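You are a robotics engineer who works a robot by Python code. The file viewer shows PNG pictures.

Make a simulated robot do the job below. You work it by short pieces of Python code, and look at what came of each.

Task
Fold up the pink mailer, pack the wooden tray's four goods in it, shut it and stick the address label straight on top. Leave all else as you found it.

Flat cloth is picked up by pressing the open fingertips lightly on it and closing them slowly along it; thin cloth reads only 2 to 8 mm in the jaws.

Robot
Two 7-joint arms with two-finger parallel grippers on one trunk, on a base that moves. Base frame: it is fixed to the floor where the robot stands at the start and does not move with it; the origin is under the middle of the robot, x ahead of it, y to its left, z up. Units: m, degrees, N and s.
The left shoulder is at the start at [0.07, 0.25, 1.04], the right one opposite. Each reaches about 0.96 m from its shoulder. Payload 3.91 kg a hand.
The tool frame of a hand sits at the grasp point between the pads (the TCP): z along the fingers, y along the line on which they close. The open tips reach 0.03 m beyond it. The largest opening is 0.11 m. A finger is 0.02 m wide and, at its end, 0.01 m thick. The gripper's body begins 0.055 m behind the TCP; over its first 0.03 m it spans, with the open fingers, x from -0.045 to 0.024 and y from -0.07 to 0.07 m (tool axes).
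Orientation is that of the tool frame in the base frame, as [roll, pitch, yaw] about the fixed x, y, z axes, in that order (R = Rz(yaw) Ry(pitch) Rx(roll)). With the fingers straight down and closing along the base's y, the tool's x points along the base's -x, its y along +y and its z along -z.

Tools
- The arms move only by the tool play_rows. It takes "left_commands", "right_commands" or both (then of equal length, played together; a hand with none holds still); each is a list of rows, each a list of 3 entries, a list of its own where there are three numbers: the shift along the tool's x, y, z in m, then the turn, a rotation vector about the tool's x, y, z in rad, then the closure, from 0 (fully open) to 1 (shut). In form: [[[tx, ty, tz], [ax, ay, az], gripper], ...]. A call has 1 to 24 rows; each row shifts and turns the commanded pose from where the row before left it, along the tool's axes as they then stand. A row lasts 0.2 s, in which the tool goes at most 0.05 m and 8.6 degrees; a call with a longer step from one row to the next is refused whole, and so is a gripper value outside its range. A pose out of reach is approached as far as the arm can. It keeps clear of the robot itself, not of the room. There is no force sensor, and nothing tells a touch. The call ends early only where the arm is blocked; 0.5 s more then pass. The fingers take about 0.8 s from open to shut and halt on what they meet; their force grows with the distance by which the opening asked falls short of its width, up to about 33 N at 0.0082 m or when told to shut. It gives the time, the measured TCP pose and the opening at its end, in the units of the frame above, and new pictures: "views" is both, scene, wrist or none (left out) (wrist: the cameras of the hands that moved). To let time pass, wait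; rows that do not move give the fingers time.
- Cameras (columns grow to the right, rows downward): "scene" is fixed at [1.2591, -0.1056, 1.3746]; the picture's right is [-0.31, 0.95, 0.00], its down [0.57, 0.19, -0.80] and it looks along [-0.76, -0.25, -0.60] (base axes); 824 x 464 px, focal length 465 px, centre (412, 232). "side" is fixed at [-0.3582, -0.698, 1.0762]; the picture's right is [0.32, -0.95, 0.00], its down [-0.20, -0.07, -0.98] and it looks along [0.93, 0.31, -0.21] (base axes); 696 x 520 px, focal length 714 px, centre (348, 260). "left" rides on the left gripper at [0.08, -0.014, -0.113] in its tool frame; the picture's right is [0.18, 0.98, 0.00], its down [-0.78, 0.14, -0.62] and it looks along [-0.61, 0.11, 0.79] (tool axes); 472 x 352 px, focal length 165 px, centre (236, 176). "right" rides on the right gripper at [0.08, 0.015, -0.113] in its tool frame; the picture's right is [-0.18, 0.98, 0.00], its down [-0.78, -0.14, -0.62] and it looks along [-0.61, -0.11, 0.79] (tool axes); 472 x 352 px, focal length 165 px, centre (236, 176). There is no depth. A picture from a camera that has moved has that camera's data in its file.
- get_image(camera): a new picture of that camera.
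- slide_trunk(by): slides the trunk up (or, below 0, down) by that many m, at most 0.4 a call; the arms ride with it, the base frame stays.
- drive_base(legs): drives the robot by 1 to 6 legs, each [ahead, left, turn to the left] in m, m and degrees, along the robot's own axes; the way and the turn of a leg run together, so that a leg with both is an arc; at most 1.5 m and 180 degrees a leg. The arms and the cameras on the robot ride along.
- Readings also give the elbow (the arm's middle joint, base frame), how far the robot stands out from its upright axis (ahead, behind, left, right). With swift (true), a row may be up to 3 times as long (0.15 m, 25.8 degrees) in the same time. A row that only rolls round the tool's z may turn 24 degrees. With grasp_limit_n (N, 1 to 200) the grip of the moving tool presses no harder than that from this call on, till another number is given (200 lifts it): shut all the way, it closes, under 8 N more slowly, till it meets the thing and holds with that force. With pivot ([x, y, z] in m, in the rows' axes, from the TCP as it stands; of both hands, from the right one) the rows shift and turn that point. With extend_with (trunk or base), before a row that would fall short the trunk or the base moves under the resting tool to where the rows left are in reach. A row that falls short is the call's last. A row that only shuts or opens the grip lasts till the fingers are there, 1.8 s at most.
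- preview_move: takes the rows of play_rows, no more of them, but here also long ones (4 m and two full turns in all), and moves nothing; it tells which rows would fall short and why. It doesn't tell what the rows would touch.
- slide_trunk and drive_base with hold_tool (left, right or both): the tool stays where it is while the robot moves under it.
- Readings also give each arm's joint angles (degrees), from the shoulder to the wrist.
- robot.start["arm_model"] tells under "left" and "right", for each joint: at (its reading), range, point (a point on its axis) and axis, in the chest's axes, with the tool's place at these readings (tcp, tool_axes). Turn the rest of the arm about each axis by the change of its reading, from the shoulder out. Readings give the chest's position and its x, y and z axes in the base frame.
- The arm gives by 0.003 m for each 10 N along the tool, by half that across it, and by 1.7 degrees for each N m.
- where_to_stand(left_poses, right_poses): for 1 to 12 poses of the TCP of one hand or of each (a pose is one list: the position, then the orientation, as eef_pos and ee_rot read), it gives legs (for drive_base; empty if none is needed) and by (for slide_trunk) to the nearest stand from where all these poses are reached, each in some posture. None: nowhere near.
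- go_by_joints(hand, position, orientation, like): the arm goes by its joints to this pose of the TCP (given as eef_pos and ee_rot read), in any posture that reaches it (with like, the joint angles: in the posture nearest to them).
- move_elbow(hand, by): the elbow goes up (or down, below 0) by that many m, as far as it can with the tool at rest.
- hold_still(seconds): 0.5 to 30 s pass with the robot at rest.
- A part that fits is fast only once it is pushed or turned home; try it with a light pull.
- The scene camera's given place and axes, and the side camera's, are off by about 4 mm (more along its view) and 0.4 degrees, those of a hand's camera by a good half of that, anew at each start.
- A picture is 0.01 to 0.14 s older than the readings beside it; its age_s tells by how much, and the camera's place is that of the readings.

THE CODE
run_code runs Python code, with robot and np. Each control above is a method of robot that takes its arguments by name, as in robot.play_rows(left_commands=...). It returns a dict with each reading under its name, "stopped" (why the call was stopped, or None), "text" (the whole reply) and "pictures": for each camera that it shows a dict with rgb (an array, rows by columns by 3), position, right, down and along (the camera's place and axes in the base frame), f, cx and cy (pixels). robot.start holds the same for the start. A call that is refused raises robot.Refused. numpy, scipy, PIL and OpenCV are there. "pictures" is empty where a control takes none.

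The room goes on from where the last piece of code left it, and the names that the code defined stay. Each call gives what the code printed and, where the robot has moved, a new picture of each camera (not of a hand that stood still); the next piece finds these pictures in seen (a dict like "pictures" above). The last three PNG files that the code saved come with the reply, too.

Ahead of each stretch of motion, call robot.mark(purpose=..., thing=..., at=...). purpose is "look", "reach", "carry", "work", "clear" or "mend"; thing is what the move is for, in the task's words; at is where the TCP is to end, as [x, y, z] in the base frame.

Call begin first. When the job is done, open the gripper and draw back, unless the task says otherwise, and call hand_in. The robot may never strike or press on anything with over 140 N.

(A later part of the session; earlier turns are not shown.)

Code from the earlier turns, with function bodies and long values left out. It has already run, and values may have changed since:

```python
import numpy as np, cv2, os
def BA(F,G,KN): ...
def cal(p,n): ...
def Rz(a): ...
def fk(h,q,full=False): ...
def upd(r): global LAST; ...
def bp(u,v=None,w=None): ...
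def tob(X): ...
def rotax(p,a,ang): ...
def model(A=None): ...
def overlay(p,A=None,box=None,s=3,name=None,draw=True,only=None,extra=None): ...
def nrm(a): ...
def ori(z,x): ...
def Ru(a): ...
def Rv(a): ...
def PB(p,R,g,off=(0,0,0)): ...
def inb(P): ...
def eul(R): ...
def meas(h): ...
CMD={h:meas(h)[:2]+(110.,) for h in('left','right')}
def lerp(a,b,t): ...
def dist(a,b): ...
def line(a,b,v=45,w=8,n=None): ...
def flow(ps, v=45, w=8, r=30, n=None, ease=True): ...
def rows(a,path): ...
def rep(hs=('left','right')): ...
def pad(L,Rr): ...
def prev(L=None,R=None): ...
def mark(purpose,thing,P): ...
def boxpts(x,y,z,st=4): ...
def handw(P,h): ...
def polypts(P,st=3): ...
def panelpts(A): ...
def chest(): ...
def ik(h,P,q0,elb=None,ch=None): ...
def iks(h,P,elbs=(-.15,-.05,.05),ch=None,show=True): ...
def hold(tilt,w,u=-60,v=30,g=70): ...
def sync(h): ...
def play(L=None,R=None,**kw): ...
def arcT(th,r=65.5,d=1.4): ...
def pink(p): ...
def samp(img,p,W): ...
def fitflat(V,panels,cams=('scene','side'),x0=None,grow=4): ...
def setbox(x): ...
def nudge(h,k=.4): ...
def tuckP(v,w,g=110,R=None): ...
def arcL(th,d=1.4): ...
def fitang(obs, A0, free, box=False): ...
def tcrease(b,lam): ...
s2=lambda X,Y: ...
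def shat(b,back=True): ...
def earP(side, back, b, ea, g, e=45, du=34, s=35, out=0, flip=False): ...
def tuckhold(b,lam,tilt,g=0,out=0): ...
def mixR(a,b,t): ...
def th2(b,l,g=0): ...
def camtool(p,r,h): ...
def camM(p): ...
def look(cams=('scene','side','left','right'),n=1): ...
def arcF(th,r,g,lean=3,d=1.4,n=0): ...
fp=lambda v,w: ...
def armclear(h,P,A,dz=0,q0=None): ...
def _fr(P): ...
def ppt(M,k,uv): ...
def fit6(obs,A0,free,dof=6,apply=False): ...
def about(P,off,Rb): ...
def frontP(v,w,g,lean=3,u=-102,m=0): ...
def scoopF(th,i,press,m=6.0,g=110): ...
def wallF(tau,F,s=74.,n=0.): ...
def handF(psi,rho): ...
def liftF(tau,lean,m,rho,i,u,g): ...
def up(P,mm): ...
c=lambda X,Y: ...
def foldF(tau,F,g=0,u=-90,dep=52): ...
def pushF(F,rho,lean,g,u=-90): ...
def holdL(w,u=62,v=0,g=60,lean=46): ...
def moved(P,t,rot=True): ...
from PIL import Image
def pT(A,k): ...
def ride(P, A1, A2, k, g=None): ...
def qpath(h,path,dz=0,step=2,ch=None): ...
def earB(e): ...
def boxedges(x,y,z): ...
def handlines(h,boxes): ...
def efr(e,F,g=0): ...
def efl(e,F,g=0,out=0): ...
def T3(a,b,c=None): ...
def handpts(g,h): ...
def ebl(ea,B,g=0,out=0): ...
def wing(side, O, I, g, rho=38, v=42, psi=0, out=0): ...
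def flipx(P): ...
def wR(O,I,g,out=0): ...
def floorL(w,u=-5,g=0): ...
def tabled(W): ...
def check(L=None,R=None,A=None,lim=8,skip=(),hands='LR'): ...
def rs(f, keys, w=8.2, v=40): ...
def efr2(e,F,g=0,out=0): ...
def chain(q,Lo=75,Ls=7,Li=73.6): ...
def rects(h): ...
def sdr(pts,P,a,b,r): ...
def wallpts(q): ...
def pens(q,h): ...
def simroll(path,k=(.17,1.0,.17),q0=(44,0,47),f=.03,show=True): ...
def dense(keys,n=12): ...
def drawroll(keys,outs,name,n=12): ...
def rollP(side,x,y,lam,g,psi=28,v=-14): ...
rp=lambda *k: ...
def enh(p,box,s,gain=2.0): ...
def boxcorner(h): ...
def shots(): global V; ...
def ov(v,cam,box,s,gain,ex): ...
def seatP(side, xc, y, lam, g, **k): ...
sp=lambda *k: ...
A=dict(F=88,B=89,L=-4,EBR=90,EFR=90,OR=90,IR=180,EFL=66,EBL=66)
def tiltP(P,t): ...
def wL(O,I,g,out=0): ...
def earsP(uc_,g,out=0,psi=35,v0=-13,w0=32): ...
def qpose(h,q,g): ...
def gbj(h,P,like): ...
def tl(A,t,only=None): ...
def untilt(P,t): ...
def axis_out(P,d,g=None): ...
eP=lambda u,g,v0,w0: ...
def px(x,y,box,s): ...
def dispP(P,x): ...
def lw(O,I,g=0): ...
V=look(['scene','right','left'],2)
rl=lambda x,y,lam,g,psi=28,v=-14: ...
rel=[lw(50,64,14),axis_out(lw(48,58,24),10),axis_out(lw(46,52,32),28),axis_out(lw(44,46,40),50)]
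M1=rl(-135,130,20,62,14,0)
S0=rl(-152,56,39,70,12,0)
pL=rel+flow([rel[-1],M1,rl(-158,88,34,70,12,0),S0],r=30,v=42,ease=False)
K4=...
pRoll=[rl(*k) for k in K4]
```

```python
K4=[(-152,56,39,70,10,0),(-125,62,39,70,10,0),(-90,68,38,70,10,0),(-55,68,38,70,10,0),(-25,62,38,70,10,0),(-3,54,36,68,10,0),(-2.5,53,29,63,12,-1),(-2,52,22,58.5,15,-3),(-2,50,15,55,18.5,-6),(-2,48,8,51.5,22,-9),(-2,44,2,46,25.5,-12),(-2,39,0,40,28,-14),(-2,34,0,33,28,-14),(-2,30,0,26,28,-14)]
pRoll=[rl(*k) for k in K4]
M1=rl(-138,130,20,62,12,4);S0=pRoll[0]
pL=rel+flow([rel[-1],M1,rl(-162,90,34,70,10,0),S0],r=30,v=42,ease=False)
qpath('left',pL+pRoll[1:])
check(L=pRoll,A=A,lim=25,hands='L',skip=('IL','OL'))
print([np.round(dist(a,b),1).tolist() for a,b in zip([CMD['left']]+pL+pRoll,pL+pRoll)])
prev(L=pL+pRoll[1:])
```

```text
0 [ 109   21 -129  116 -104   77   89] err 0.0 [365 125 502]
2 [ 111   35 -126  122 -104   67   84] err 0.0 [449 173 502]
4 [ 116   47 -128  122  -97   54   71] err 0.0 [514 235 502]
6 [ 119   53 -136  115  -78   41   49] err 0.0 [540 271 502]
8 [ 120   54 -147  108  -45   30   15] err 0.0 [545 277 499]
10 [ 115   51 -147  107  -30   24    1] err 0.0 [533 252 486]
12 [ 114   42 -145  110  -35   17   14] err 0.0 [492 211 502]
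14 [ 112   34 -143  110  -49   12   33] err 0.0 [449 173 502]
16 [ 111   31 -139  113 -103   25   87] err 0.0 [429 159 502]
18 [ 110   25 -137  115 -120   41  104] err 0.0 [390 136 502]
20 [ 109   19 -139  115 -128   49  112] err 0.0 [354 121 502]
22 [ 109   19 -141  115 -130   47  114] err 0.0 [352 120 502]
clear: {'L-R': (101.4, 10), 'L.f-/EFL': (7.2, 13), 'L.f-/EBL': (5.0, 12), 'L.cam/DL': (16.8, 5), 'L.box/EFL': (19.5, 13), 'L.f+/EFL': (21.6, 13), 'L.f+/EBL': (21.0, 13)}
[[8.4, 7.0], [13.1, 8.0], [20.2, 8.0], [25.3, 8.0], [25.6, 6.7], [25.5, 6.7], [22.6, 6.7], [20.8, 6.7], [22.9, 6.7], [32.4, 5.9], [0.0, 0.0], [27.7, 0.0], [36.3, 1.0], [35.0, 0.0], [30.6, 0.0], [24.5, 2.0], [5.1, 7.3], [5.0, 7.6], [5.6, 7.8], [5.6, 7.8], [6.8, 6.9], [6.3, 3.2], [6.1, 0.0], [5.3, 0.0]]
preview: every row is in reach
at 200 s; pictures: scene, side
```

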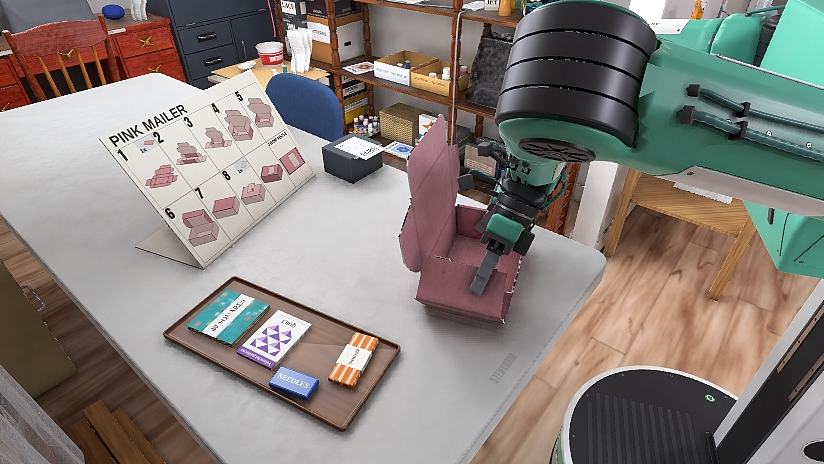

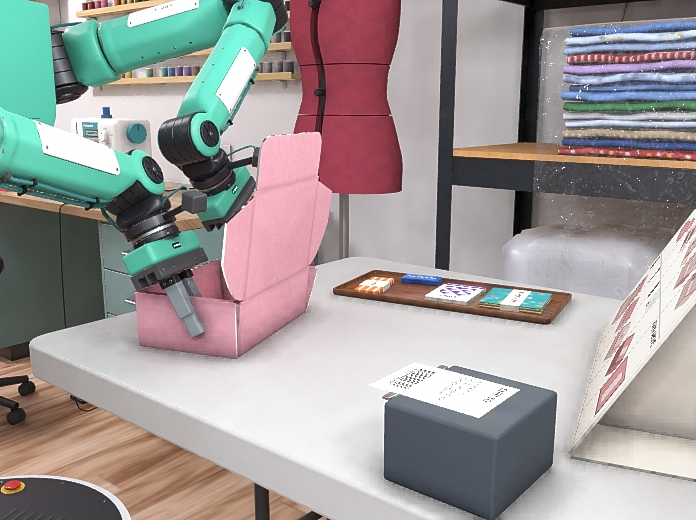

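```python
mark('reach','outside of the left inner wall of the pink mailer',S0)
play(L=pL[:7])
A.update(OL=43,IL=31,EFL=84,EBL=84)
V=look(['scene','right','left','side'],2)
overlay(V['scene'],A,(350,180,600,440),3,'a.png')
overlay(V['right'],A,(0,30,400,320),3,'b.png')
overlay(V['left'],A,(100,0,440,230),3,'c.png')
```

```text
left tcp [234.6   3.7 163.4] err [ 0.5 -0.4 -0.7] ang 0.2 open 61.1 q [ 108   59 -121  116  -84   49   51] elb [559 283 452]
at 202 s; pictures: scene, left, side, a.png, b.png, c.png
```

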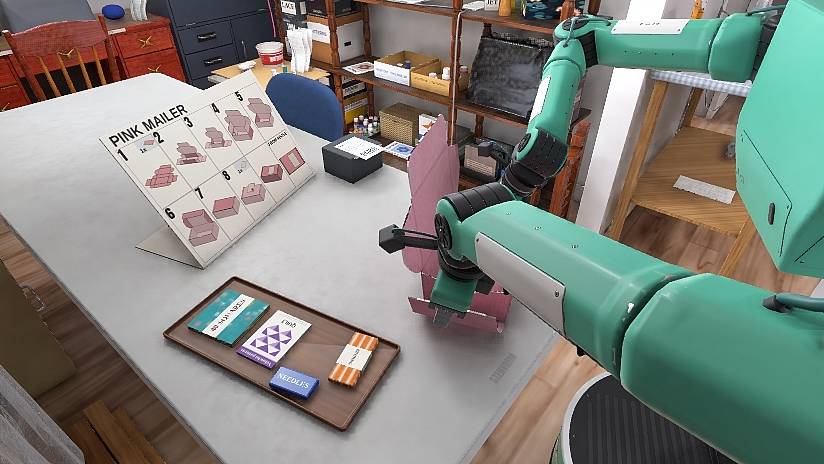

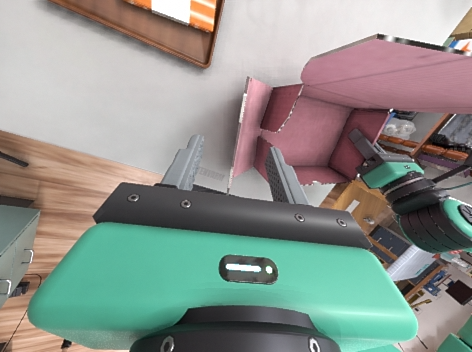

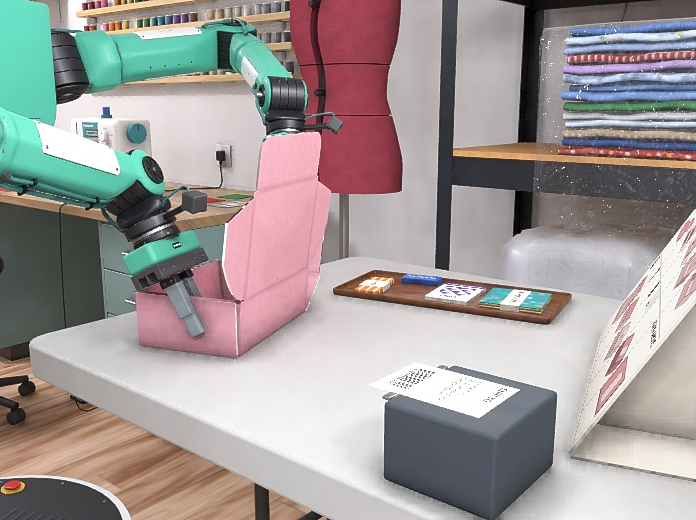

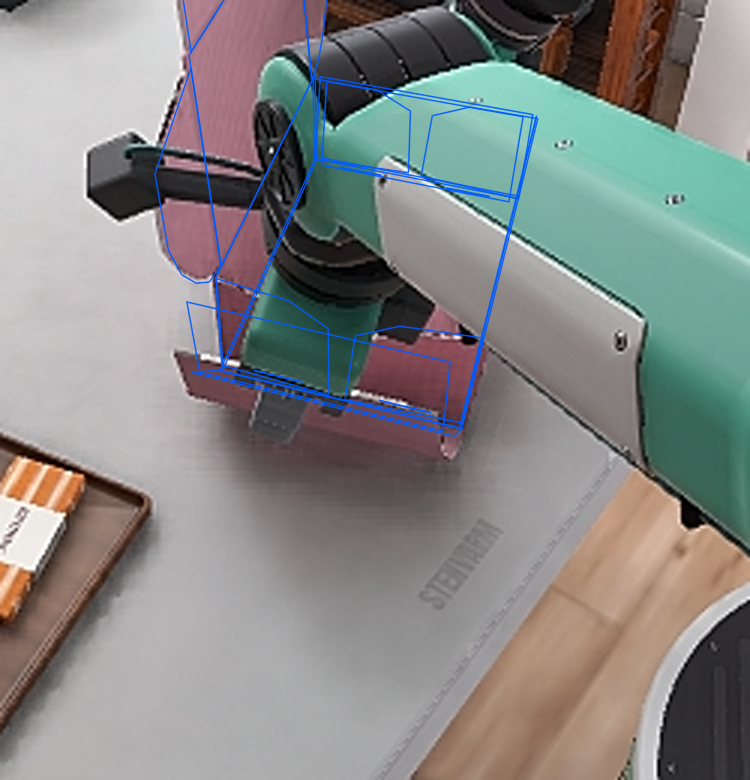

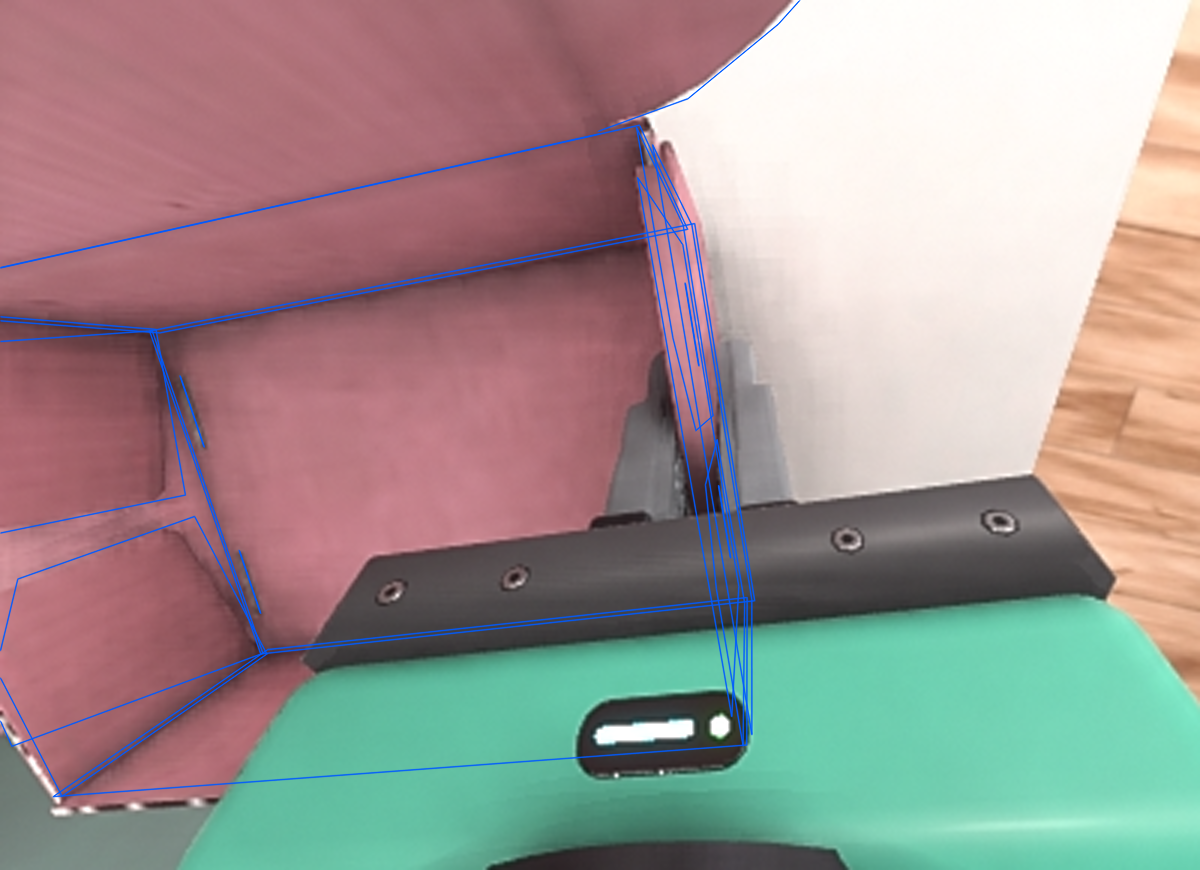

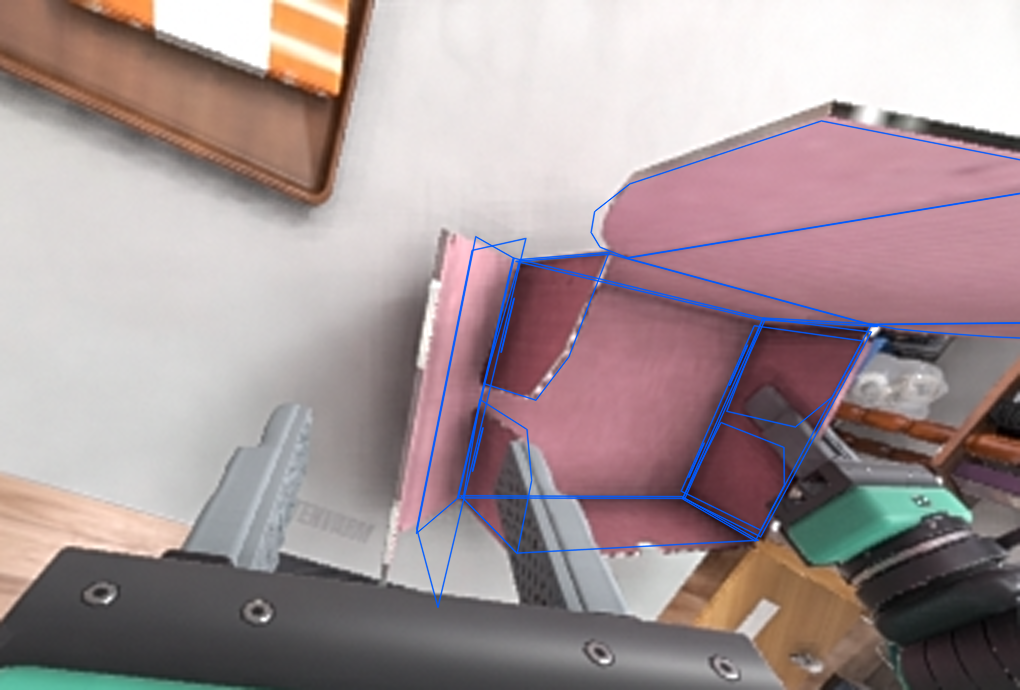

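```python
bS=(350,180);bL=(100,0)
obs=[(V['scene'],px(175,351,bS,3),'IL',(271.5,-69,-2.7)),(V['scene'],px(437,415,bS,3),'IL',(271.5,69,-2.7)),(V['scene'],px(455,460,bS,3),'OL',(190,75,-2.7)),(V['scene'],px(184,393,bS,3),'OL',(190,-75,-2.7)),
(V['left'],px(445,230,bL,3),'IL',(271.5,-69,-1.3)),(V['left'],px(384,577,bL,3),'IL',(271.5,69,-1.3))]
Af,_=fit6(obs,A,['OL','IL'],dof=0)
print(np.round(model(Af)['IL'],0))
K5=[(-182,32,46,70),(-150,48,42,70),(-122,62,39,70),(-90,68,38,70),(-55,68,38,70),(-25,62,38,70),(-3,54,36,68),(-2.5,53,29,63)]
D=dense(K5)
outs=[simroll(D,q0=(Af['OL'],0,Af['IL'])),simroll(D,q0=(Af['OL'],Af['IL'],0),k=(.17,.17,1)),simroll(D,q0=(Af['OL'],Af['IL']/2,Af['IL']/2),k=(.3,.17,.17))]
drawroll(K5,outs,'a.png')
for i in range(len(K5)): print(K5[i],[ (np.round(o[i*12][0]).astype(int).tolist(),round(float(o[i*12][1].max()),1)) for o in outs])
```

```text
t [-0.  0. -0.] rot [-0.  0.  0.] {'OL': 34.9, 'IL': 29.0} 
res [-0.6 -0.1  0.6 -0.3 -1.8  0.   1.1  0.7  0.3 -1.8 -0.9  5.3]
[[180. -69.  47.]
 [213. -69. 114.]
 [213.  69. 114.]
 [180.  69.  47.]]
(-182, 32, 46, 70) [([35, 0, 29], 0.0), ([35, 29, 0], 0.0), ([35, 14, 14], 0.0)]
(-150, 48, 42, 70) [([37, 0, 29], 0.3), ([35, 29, 0], 0.2), ([36, 15, 15], 0.2)]
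(-122, 62, 39, 70) [([51, 1, 31], 0.7), ([49, 31, 1], 0.6), ([47, 20, 18], 0.8)]
(-90, 68, 38, 70) [([65, 2, 35], 1.0), ([62, 37, 2], 1.1), ([55, 28, 26], 1.3)]
(-55, 68, 38, 70) [([79, 3, 42], 1.6), ([75, 45, 3], 1.4), ([58, 40, 37], 1.5)]
(-25, 62, 38, 70) [([89, 4, 50], 2.5), ([85, 53, 4], 1.9), ([69, 43, 41], 2.1)]
(-3, 54, 36, 68) [([91, 8, 69], 3.0), ([91, 65, 5], 2.7), ([87, 41, 39], 5.5)]
(-2.5, 53, 29, 63) [([90, 9, 79], 3.9), ([90, 75, 7], 3.4), ([88, 46, 43], 3.5)]
at 202 s; pictures: a.png
```

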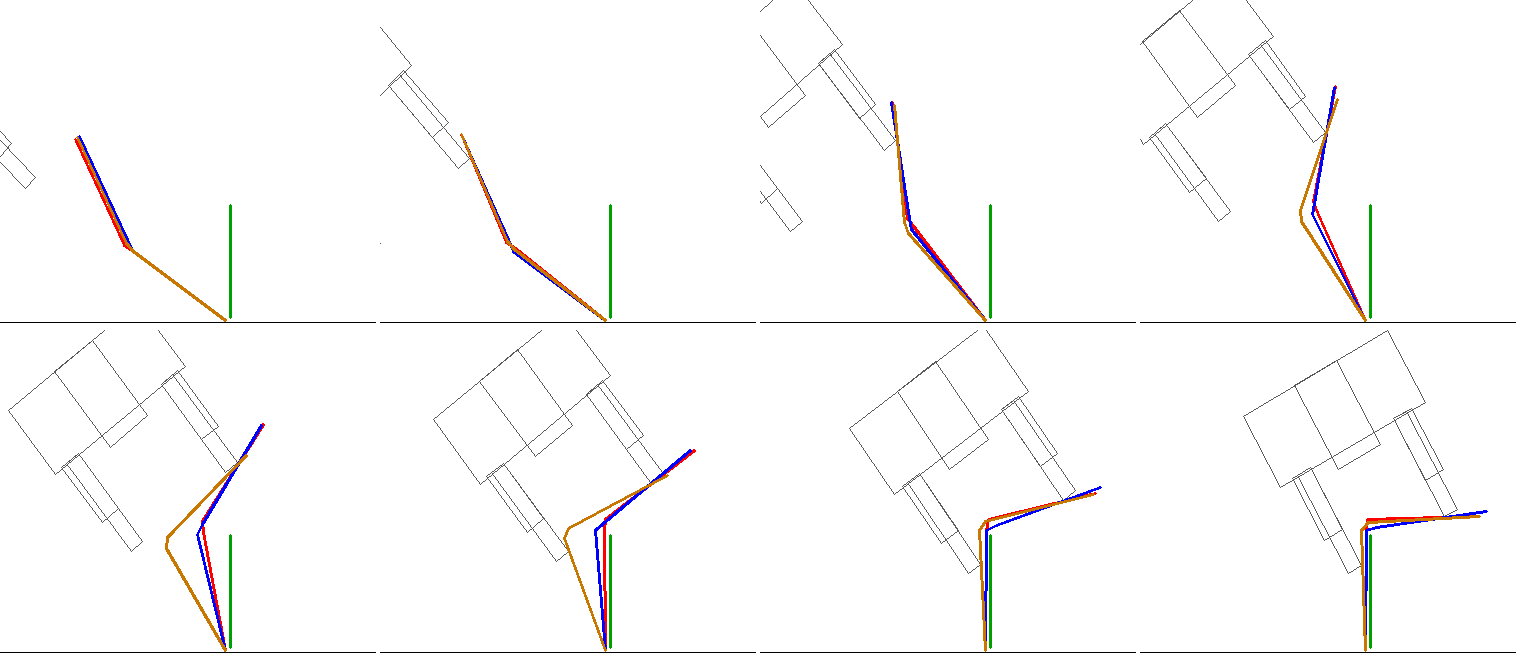

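```python
K5=[(-166,50,40,70),(-148,44,41,70),(-120,51,40,70),(-90,58,38,70),(-57,61,38,70),(-27,58,38,70),(-4,53,36,68),(-2.5,53,29,63)]
D=dense(K5)
outs=[simroll(D,q0=(Af['OL'],0,Af['IL'])),simroll(D,q0=(Af['OL'],Af['IL'],0),k=(.45,.17,1)),simroll(D,q0=(Af['OL'],Af['IL']/2,Af['IL']/2),k=(.45,.17,.17))]
drawroll(K5,outs,'a.png')
for i in range(len(K5)): print(K5[i],[ (np.round(o[i*12][0]).astype(int).tolist(),round(float(o[i*12][1].max()),1)) for o in outs])
A.update(OL=35,IL=29,EFL=79,EBL=80)
pin=[rl(-152,116,26,66,11,2),rl(-170,82,33,70,10,0),rl(-168,52,40,70,10,0)]
print([np.round(dist(a,b),1).tolist() for a,b in zip([CMD['left']]+pin,pin)])
check(L=line(CMD['left'],pin[0],n=4)+line(pin[0],pin[1],n=4)+line(pin[1],pin[2],n=4),A=A,lim=40,hands='L')
```

```text
(-166, 50, 40, 70) [([35, 0, 29], 0.0), ([35, 29, 0], 0.0), ([35, 14, 14], 0.0)]
(-148, 44, 41, 70) [([37, 0, 29], 0.3), ([35, 29, 0], 0.3), ([36, 15, 15], 0.3)]
(-120, 51, 40, 70) [([51, 1, 30], 0.7), ([46, 37, 1], 1.1), ([46, 21, 19], 1.0)]
(-90, 58, 38, 70) [([67, 2, 33], 1.2), ([56, 51, 3], 2.1), ([52, 34, 30], 1.8)]
(-57, 61, 38, 70) [([82, 3, 38], 1.6), ([60, 69, 6], 2.4), ([52, 46, 43], 1.7)]
(-27, 58, 38, 70) [([91, 5, 51], 2.9), ([66, 79, 8], 2.7), ([66, 46, 44], 3.2)]
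(-4, 53, 36, 68) [([90, 8, 70], 3.2), ([86, 72, 6], 6.5), ([84, 43, 41], 11.6)]
(-2.5, 53, 29, 63) [([91, 9, 79], 3.9), ([87, 78, 8], 5.5), ([87, 46, 43], 6.7)]
[[20.6, 6.2], [38.2, 7.1], [29.1, 7.0]]
clear: {'L-R': (247.4, 0), 'L.f+/IL': (7.3, 9)}
at 202 s; pictures: a.png
```

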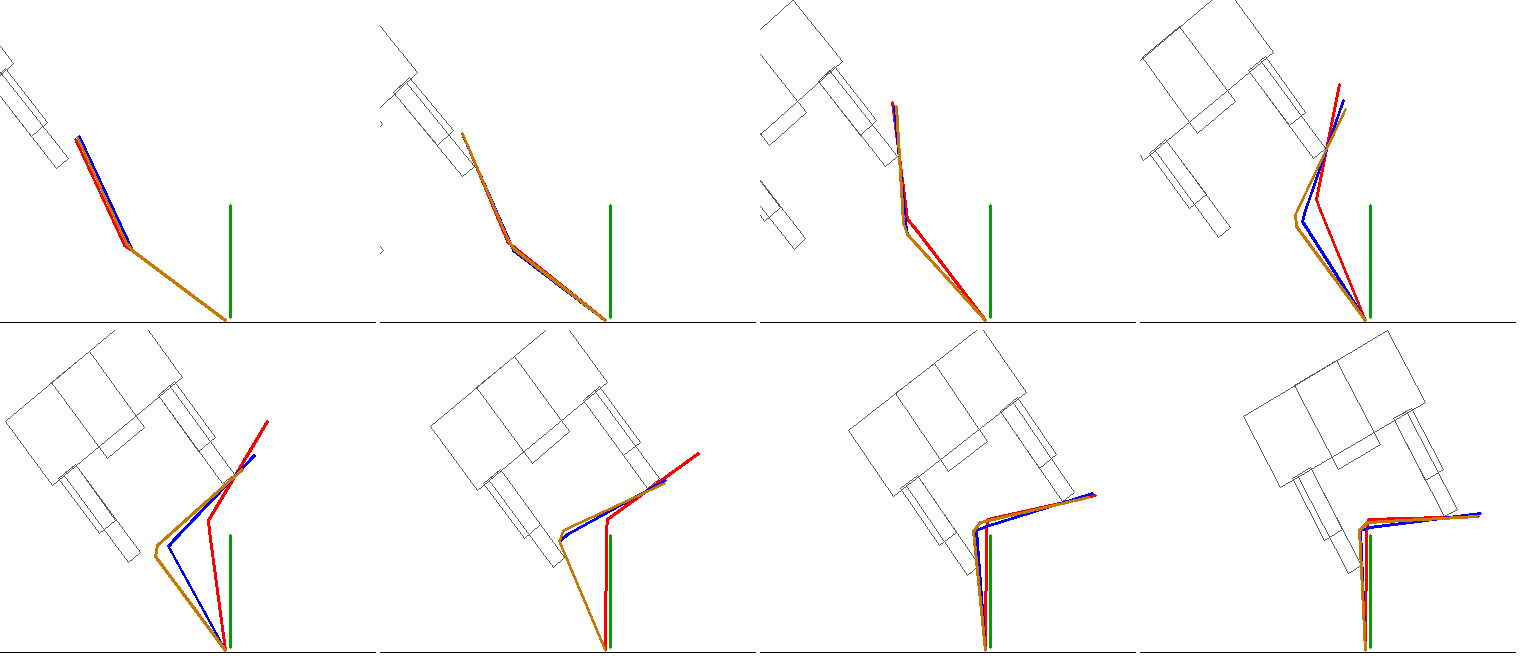

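```python
pin=[rl(-154,116,26,66,11,2),rl(-172,82,33,67,10,0),rl(-168,54,40,66,10,0)]
K6=[(-145,47,41,66,10,0),(-117,54,40,66,10,0),(-87,61,38,66,10,0),(-55,63,38,66,10,0)]
mark('work','left inner wall of the pink mailer',rl(-2,30,0,26))
play(L=pin+[rl(*k) for k in K6]);rep(['right'])
A.update(OL=78,IL=48,EFL=88,EBL=88)
V=look(['scene','right','left','side'],2)
overlay(V['scene'],A,(350,180,600,440),3,'a.png')
overlay(V['right'],A,(0,30,400,320),3,'b.png')
overlay(V['left'],A,(100,0,440,230),3,'c.png')
```

```text
left tcp [165.3  -5.4 106.6] err [ 0.6 -0.8 -0.2] ang 0.2 open 66.4 q [  96   54 -120  110  -70   31   39] elb [541 245 409]
right tcp [-114.6   -8.2   55.4] err [-1.3  0.5  1.4] ang 0.2 open 9.3 q [  81   33 -107  116 -136   75   97] elb [-468  108  335]
at 203 s; pictures: scene, left, side, a.png, b.png, c.png
```

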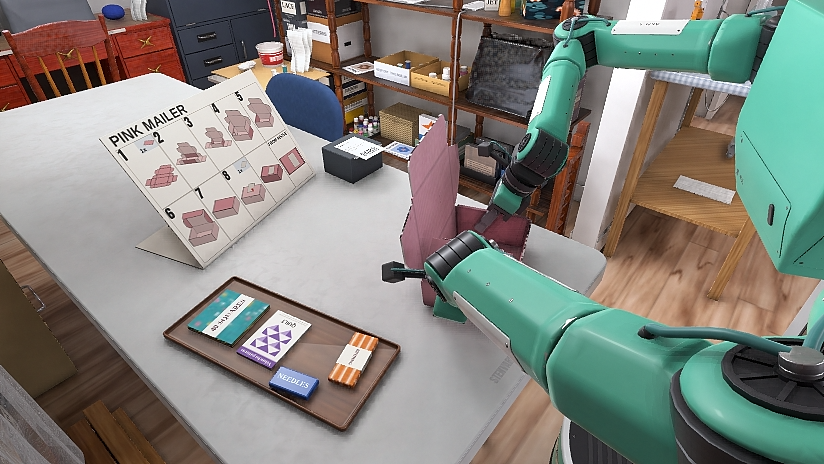

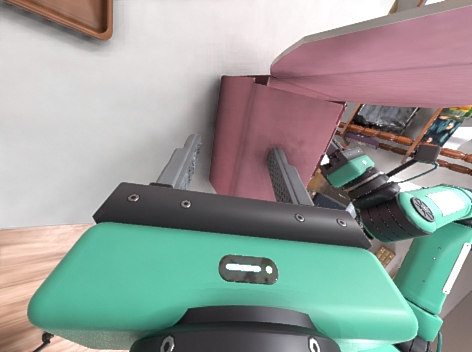

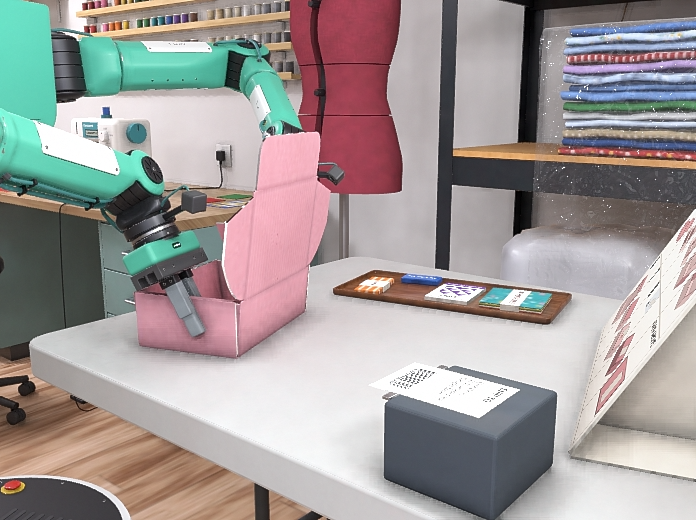

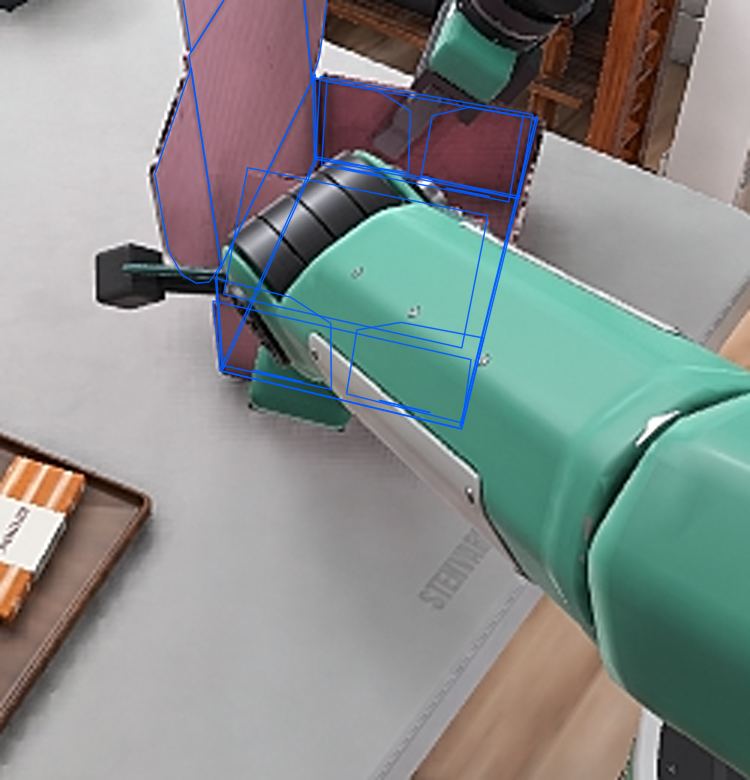

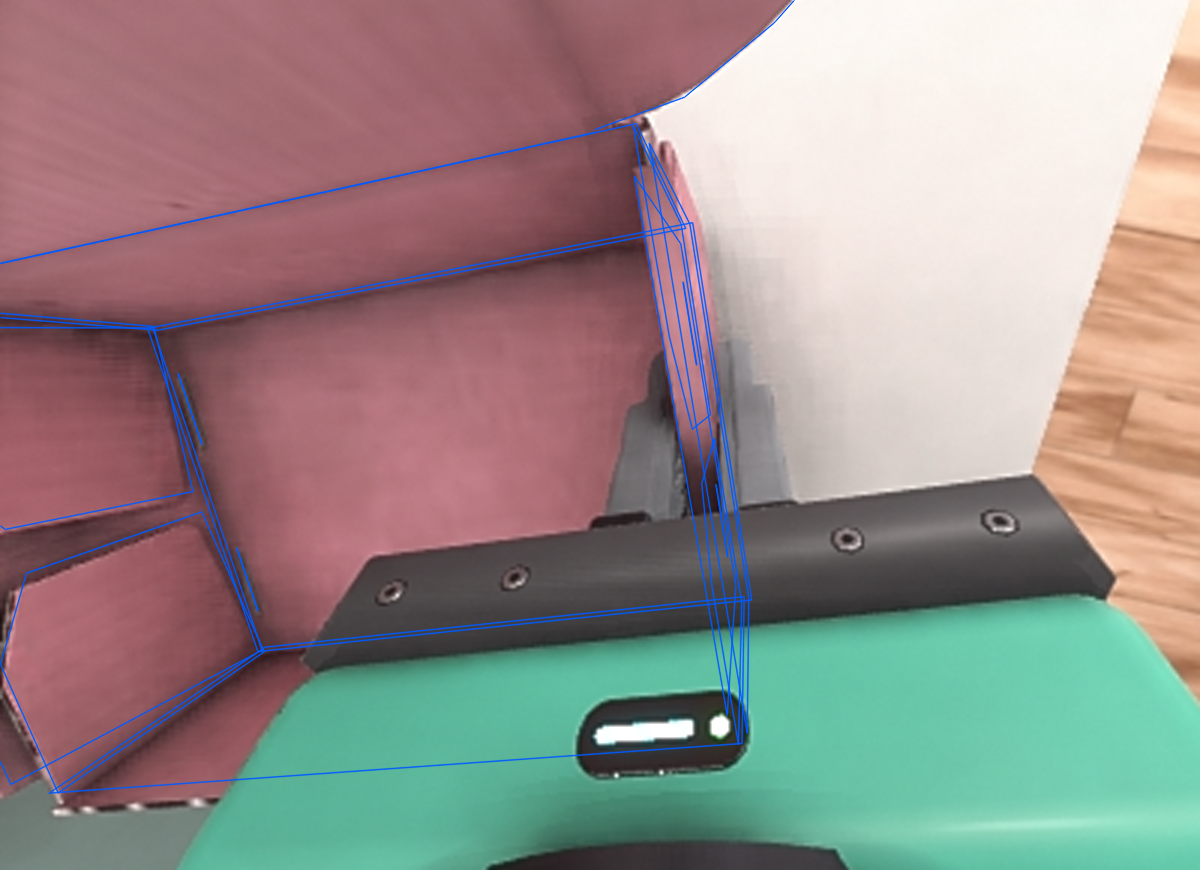

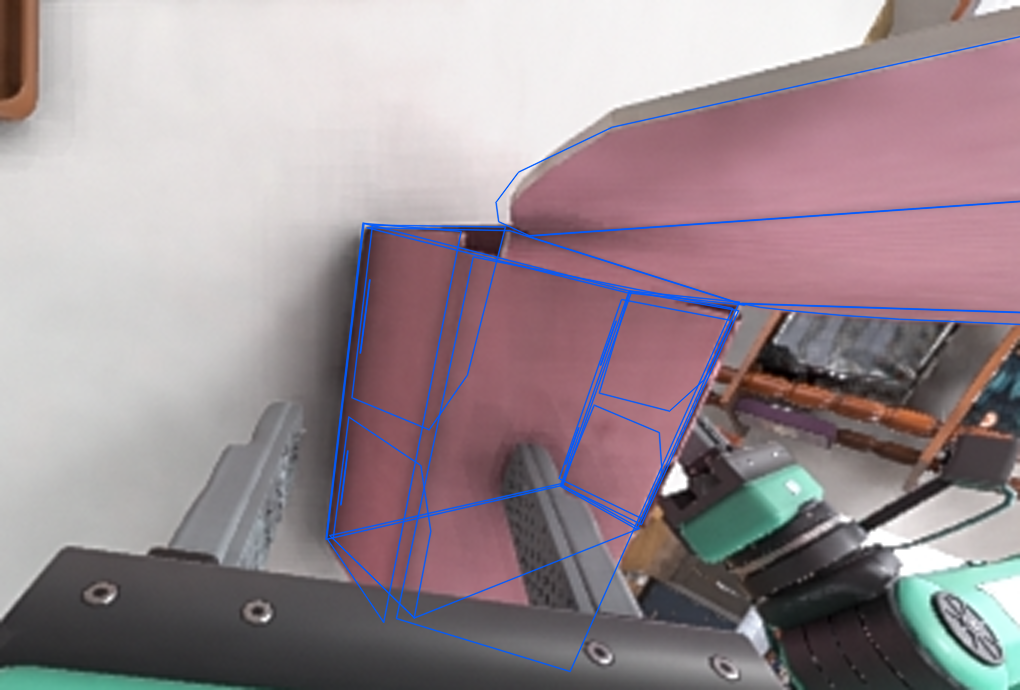

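```python
K7=[(-26,60,38,67,10,0),(-4,54,36,67,10,0)]+K4[6:]
play(L=[rl(*k) for k in K7]);rep(['right'])
A.update(OL=89,IL=156,EFL=90,EBL=90)
V=look(['scene','right','left','side'],3)
overlay(V['scene'],A,(350,180,600,440),3,'a.png',draw=False)
Image.fromarray(enh(V['right'],(0,110,160,320),5,1.6)).save('b.png')
overlay(V['left'],A,(140,0,380,230),4,'c.png')
```

```text
left tcp [104.2  -9.3  62. ] err [-1.3 -0.5  2. ] ang 0.3 open 26.4 q [  99   29 -127  116 -131   59  102] elb [410 134 431]
right tcp [-114.1   -8.6   55.3] err [-0.8  0.1  1.3] ang 0.4 open 9.3 q [  81   33 -107  116 -136   76   97] elb [-466  111  333]
at 206 s; pictures: scene, left, side, a.png, b.png, c.png
```

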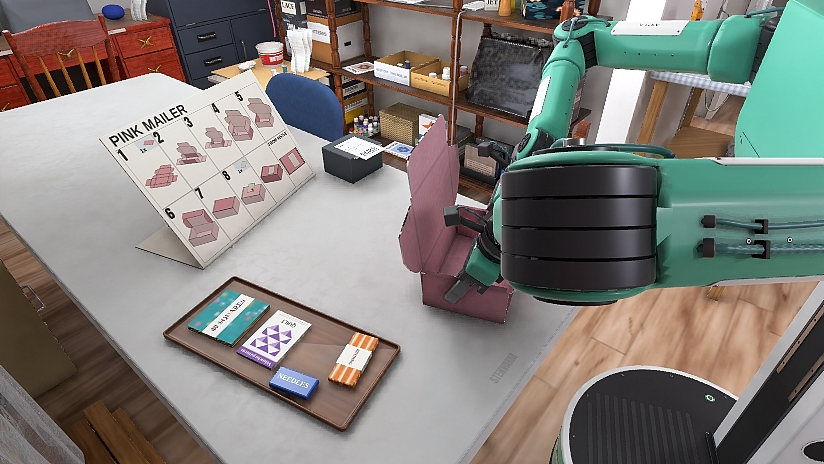

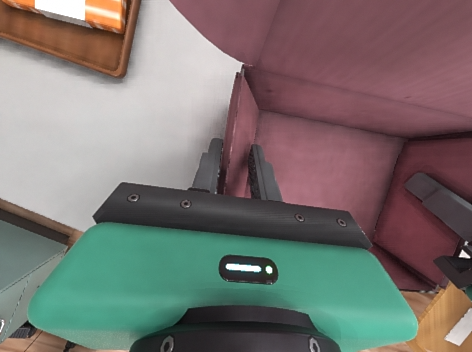

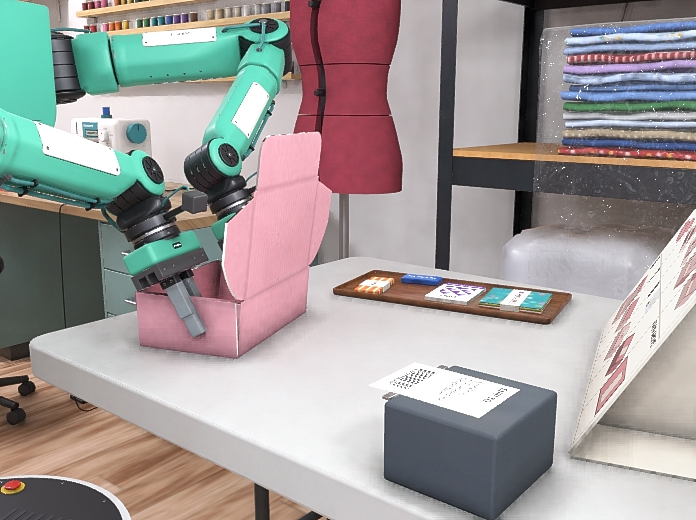

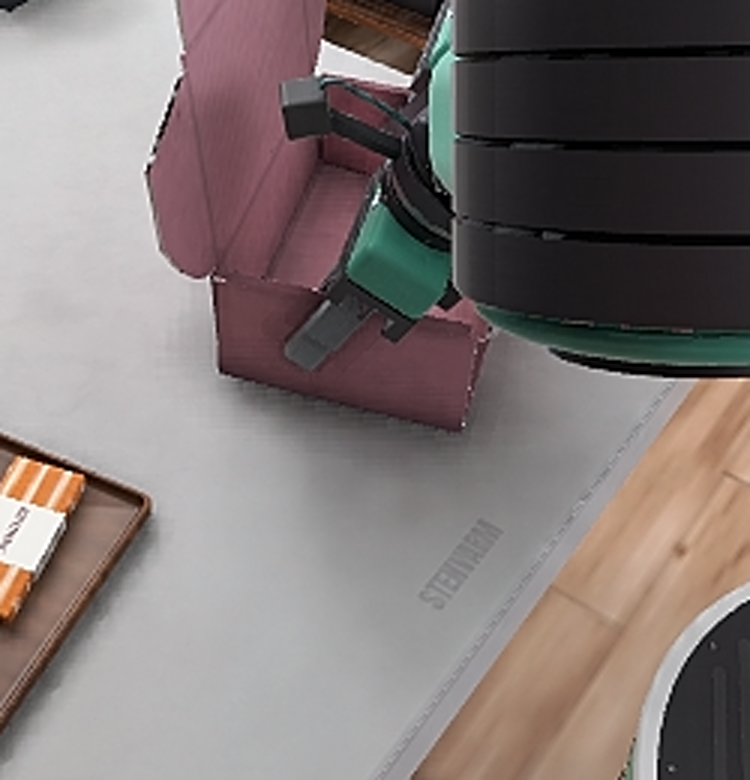

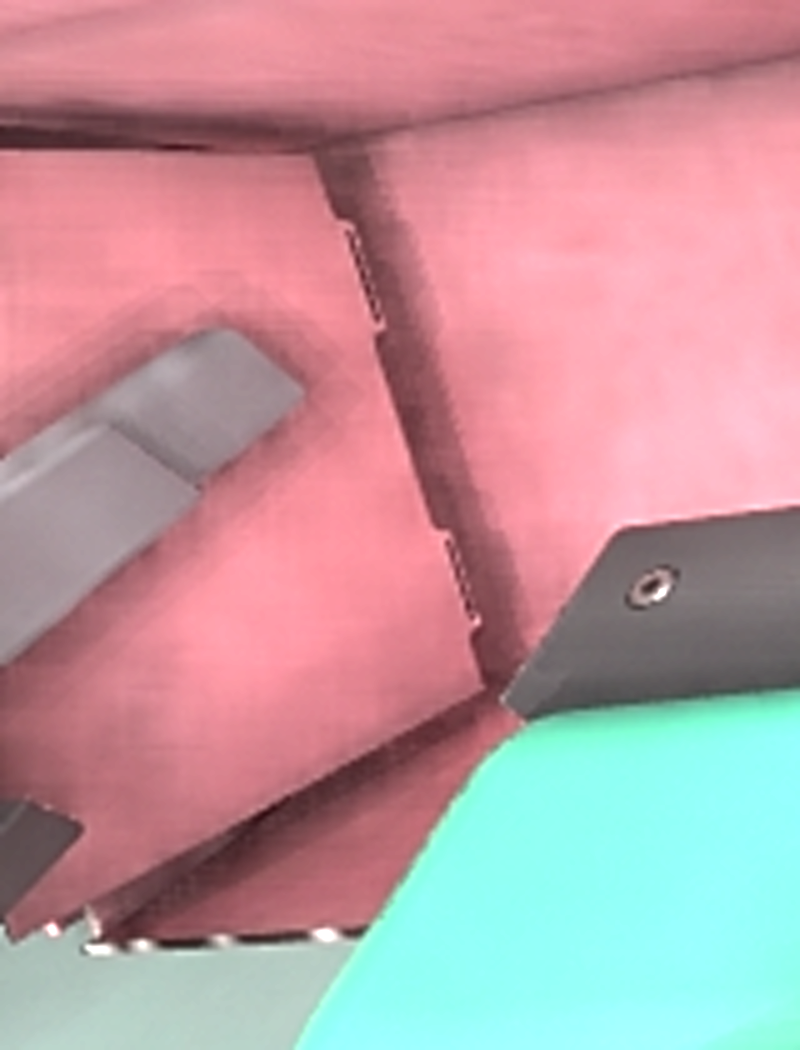

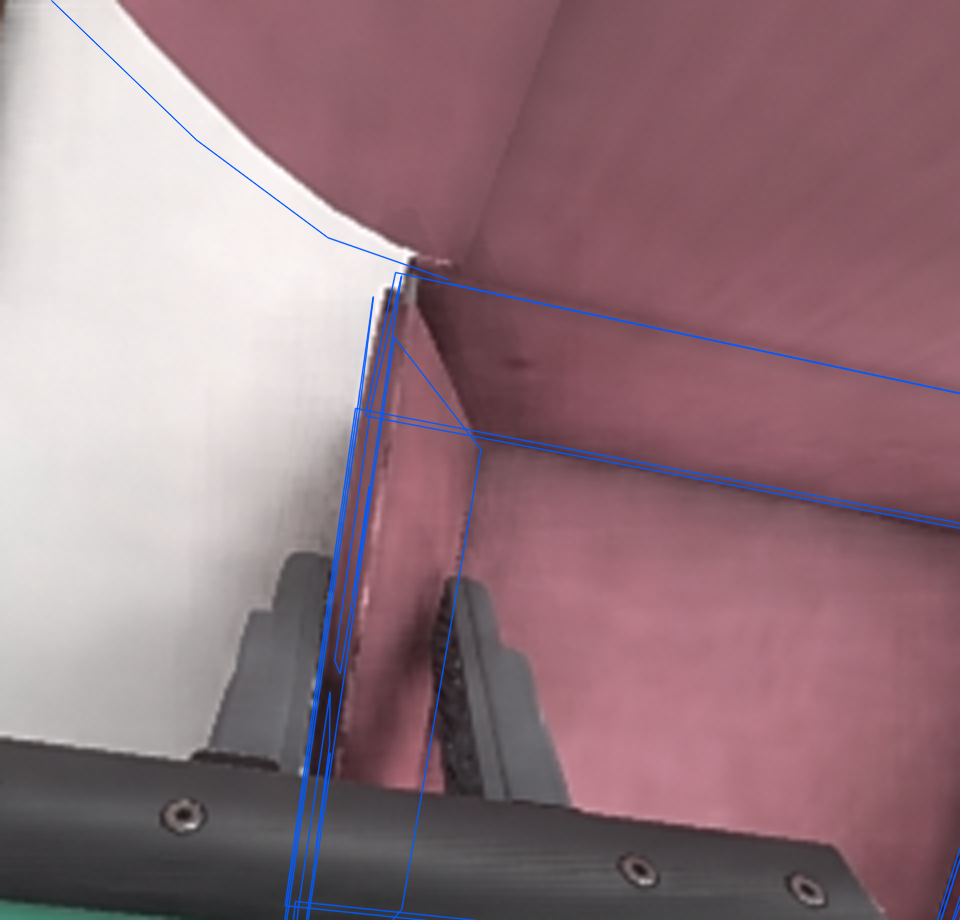

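```python
sl=lambda *k: seatP(1,*k)
print(boxcorner('left'))
ps=[sl(9,22,-2,23),sl(7,14,-4,22),sl(6,9,-5,20),sl(3.5,7,-5,13),sl(2.5,5,-5,0),sl(2.5,2,-5,0),sl(2.5,-2,-5,0)]
print([np.round(inb(P)[0]+inb(P)[1]@[-45,0,-59],1).tolist() for P in ps])
mark('work','left inner wall tabs of the pink mailer',ps[-1])
play(L=ps);rep(['right']);print(boxcorner('left'))
V=look(['scene','right','left'],3)
A.update(OL=90,IL=180)
Image.fromarray(enh(V['right'],(0,110,160,320),5,1.6)).save('b.png')
overlay(V['left'],A,(140,0,380,230),4,'c.png',draw=False)
```

```text
[104.4  58.3  92.7]
[[105.3, 58.7, 82.9], [105.2, 58.7, 74.8], [105.1, 58.7, 69.7], [107.6, 58.7, 67.7], [108.6, 58.7, 65.7], [108.6, 58.7, 62.7], [108.6, 58.7, 58.7]]
left tcp [110.9  -8.   45. ] err [-0.4  0.8 17.1] ang 2.6 open 10.3 q [  97   28 -127  114 -131   61  100] elb [411 130 415]
right tcp [-115.3   -8.    54. ] err [-2.   0.7  0. ] ang 0.4 open 9.3 q [  82   33 -107  116 -135   76   97] elb [-467  109  330]
[110.1  59.2  76.5]
at 208 s; pictures: scene, left, side, b.png, c.png
```

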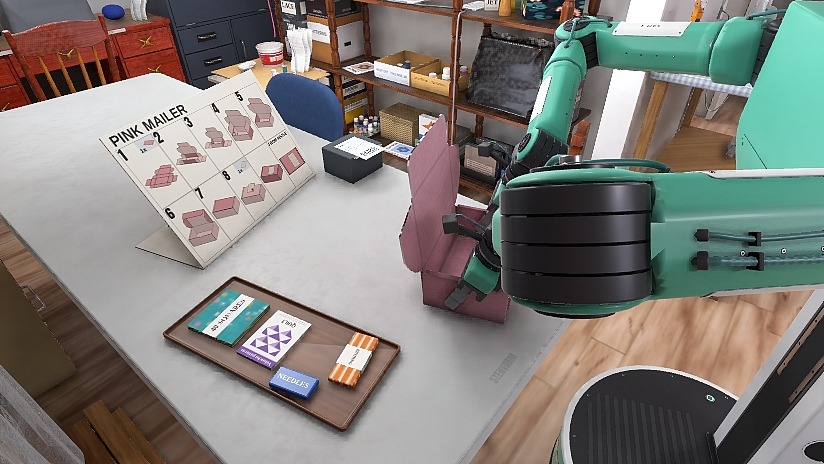

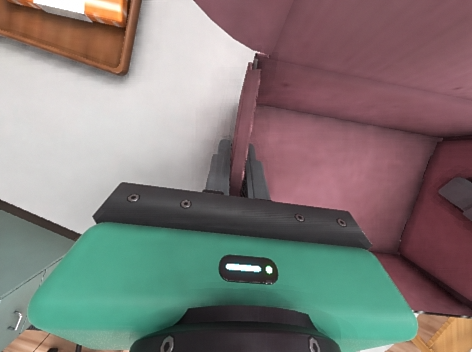

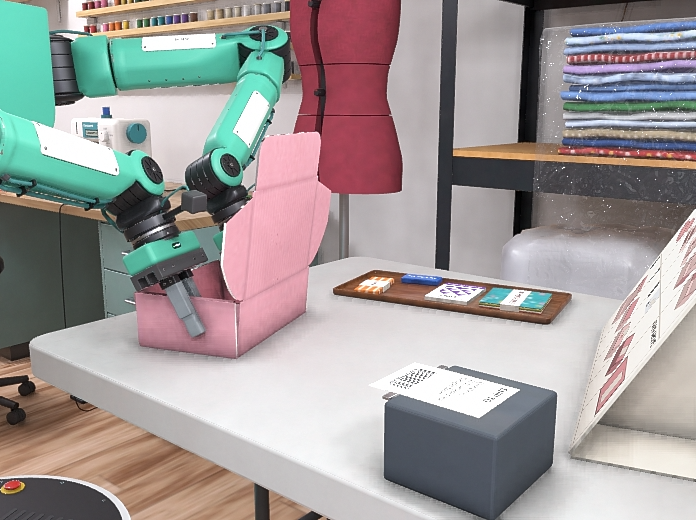

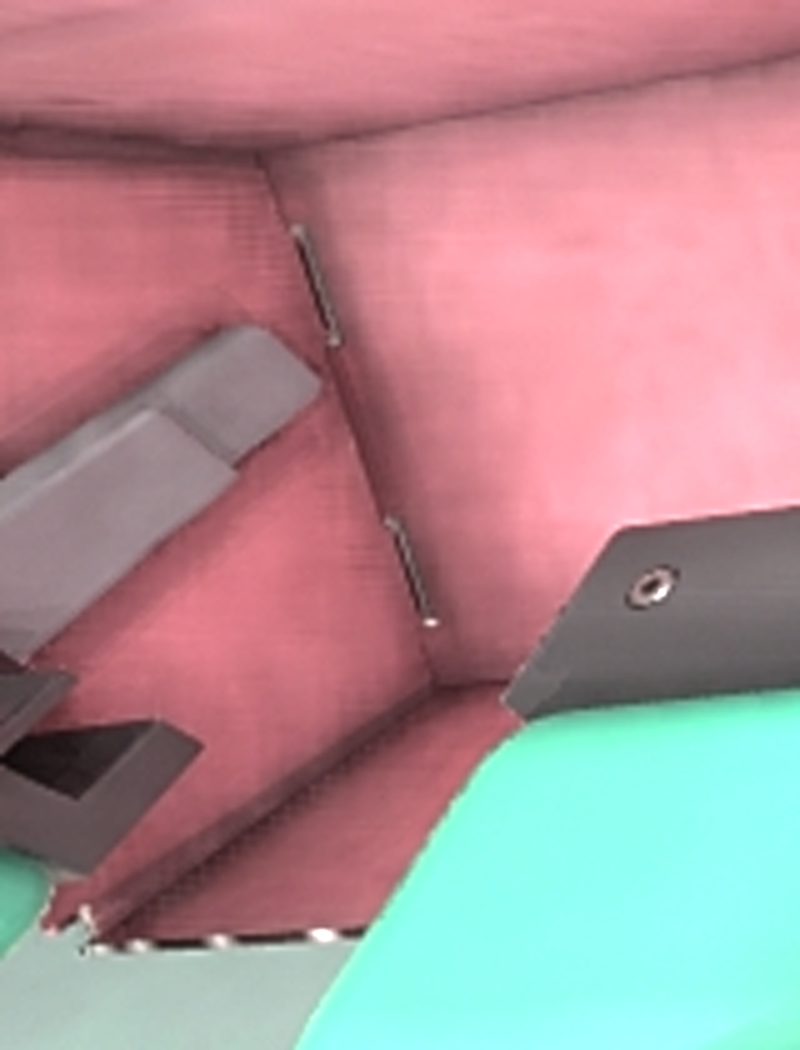

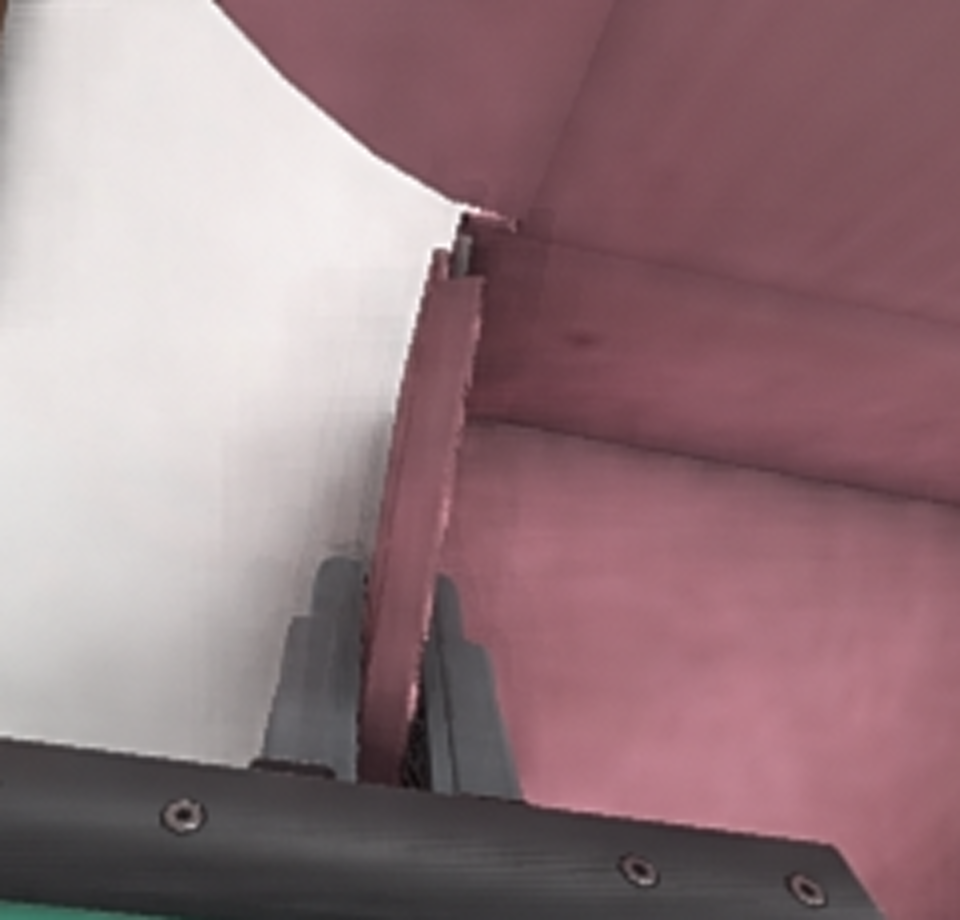

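```python
play(L=[sl(2.2,-1,-4.5,13.5)]);rep(['right']);print(boxcorner('left'))
V=look(['scene','right','left'],3)
Image.fromarray(enh(V['right'],(0,110,160,320),5,1.6)).save('b.png')
overlay(V['left'],A,(140,0,380,230),4,'c.png',draw=False)
```

```text
left tcp [110.2  -8.1  42.3] err [-1.7  0.7 13.4] ang 2.5 open 14.9 q [  97   28 -127  114 -129   60   98] elb [404 131 416]
right tcp [-115.2   -8.3   54. ] err [-1.9  0.4  0. ] ang 0.3 open 9.3 q [  82   33 -107  116 -135   76   97] elb [-472  110  331]
[109.4  58.2  75.6]
at 209 s; pictures: scene, left, side, b.png, c.png
```

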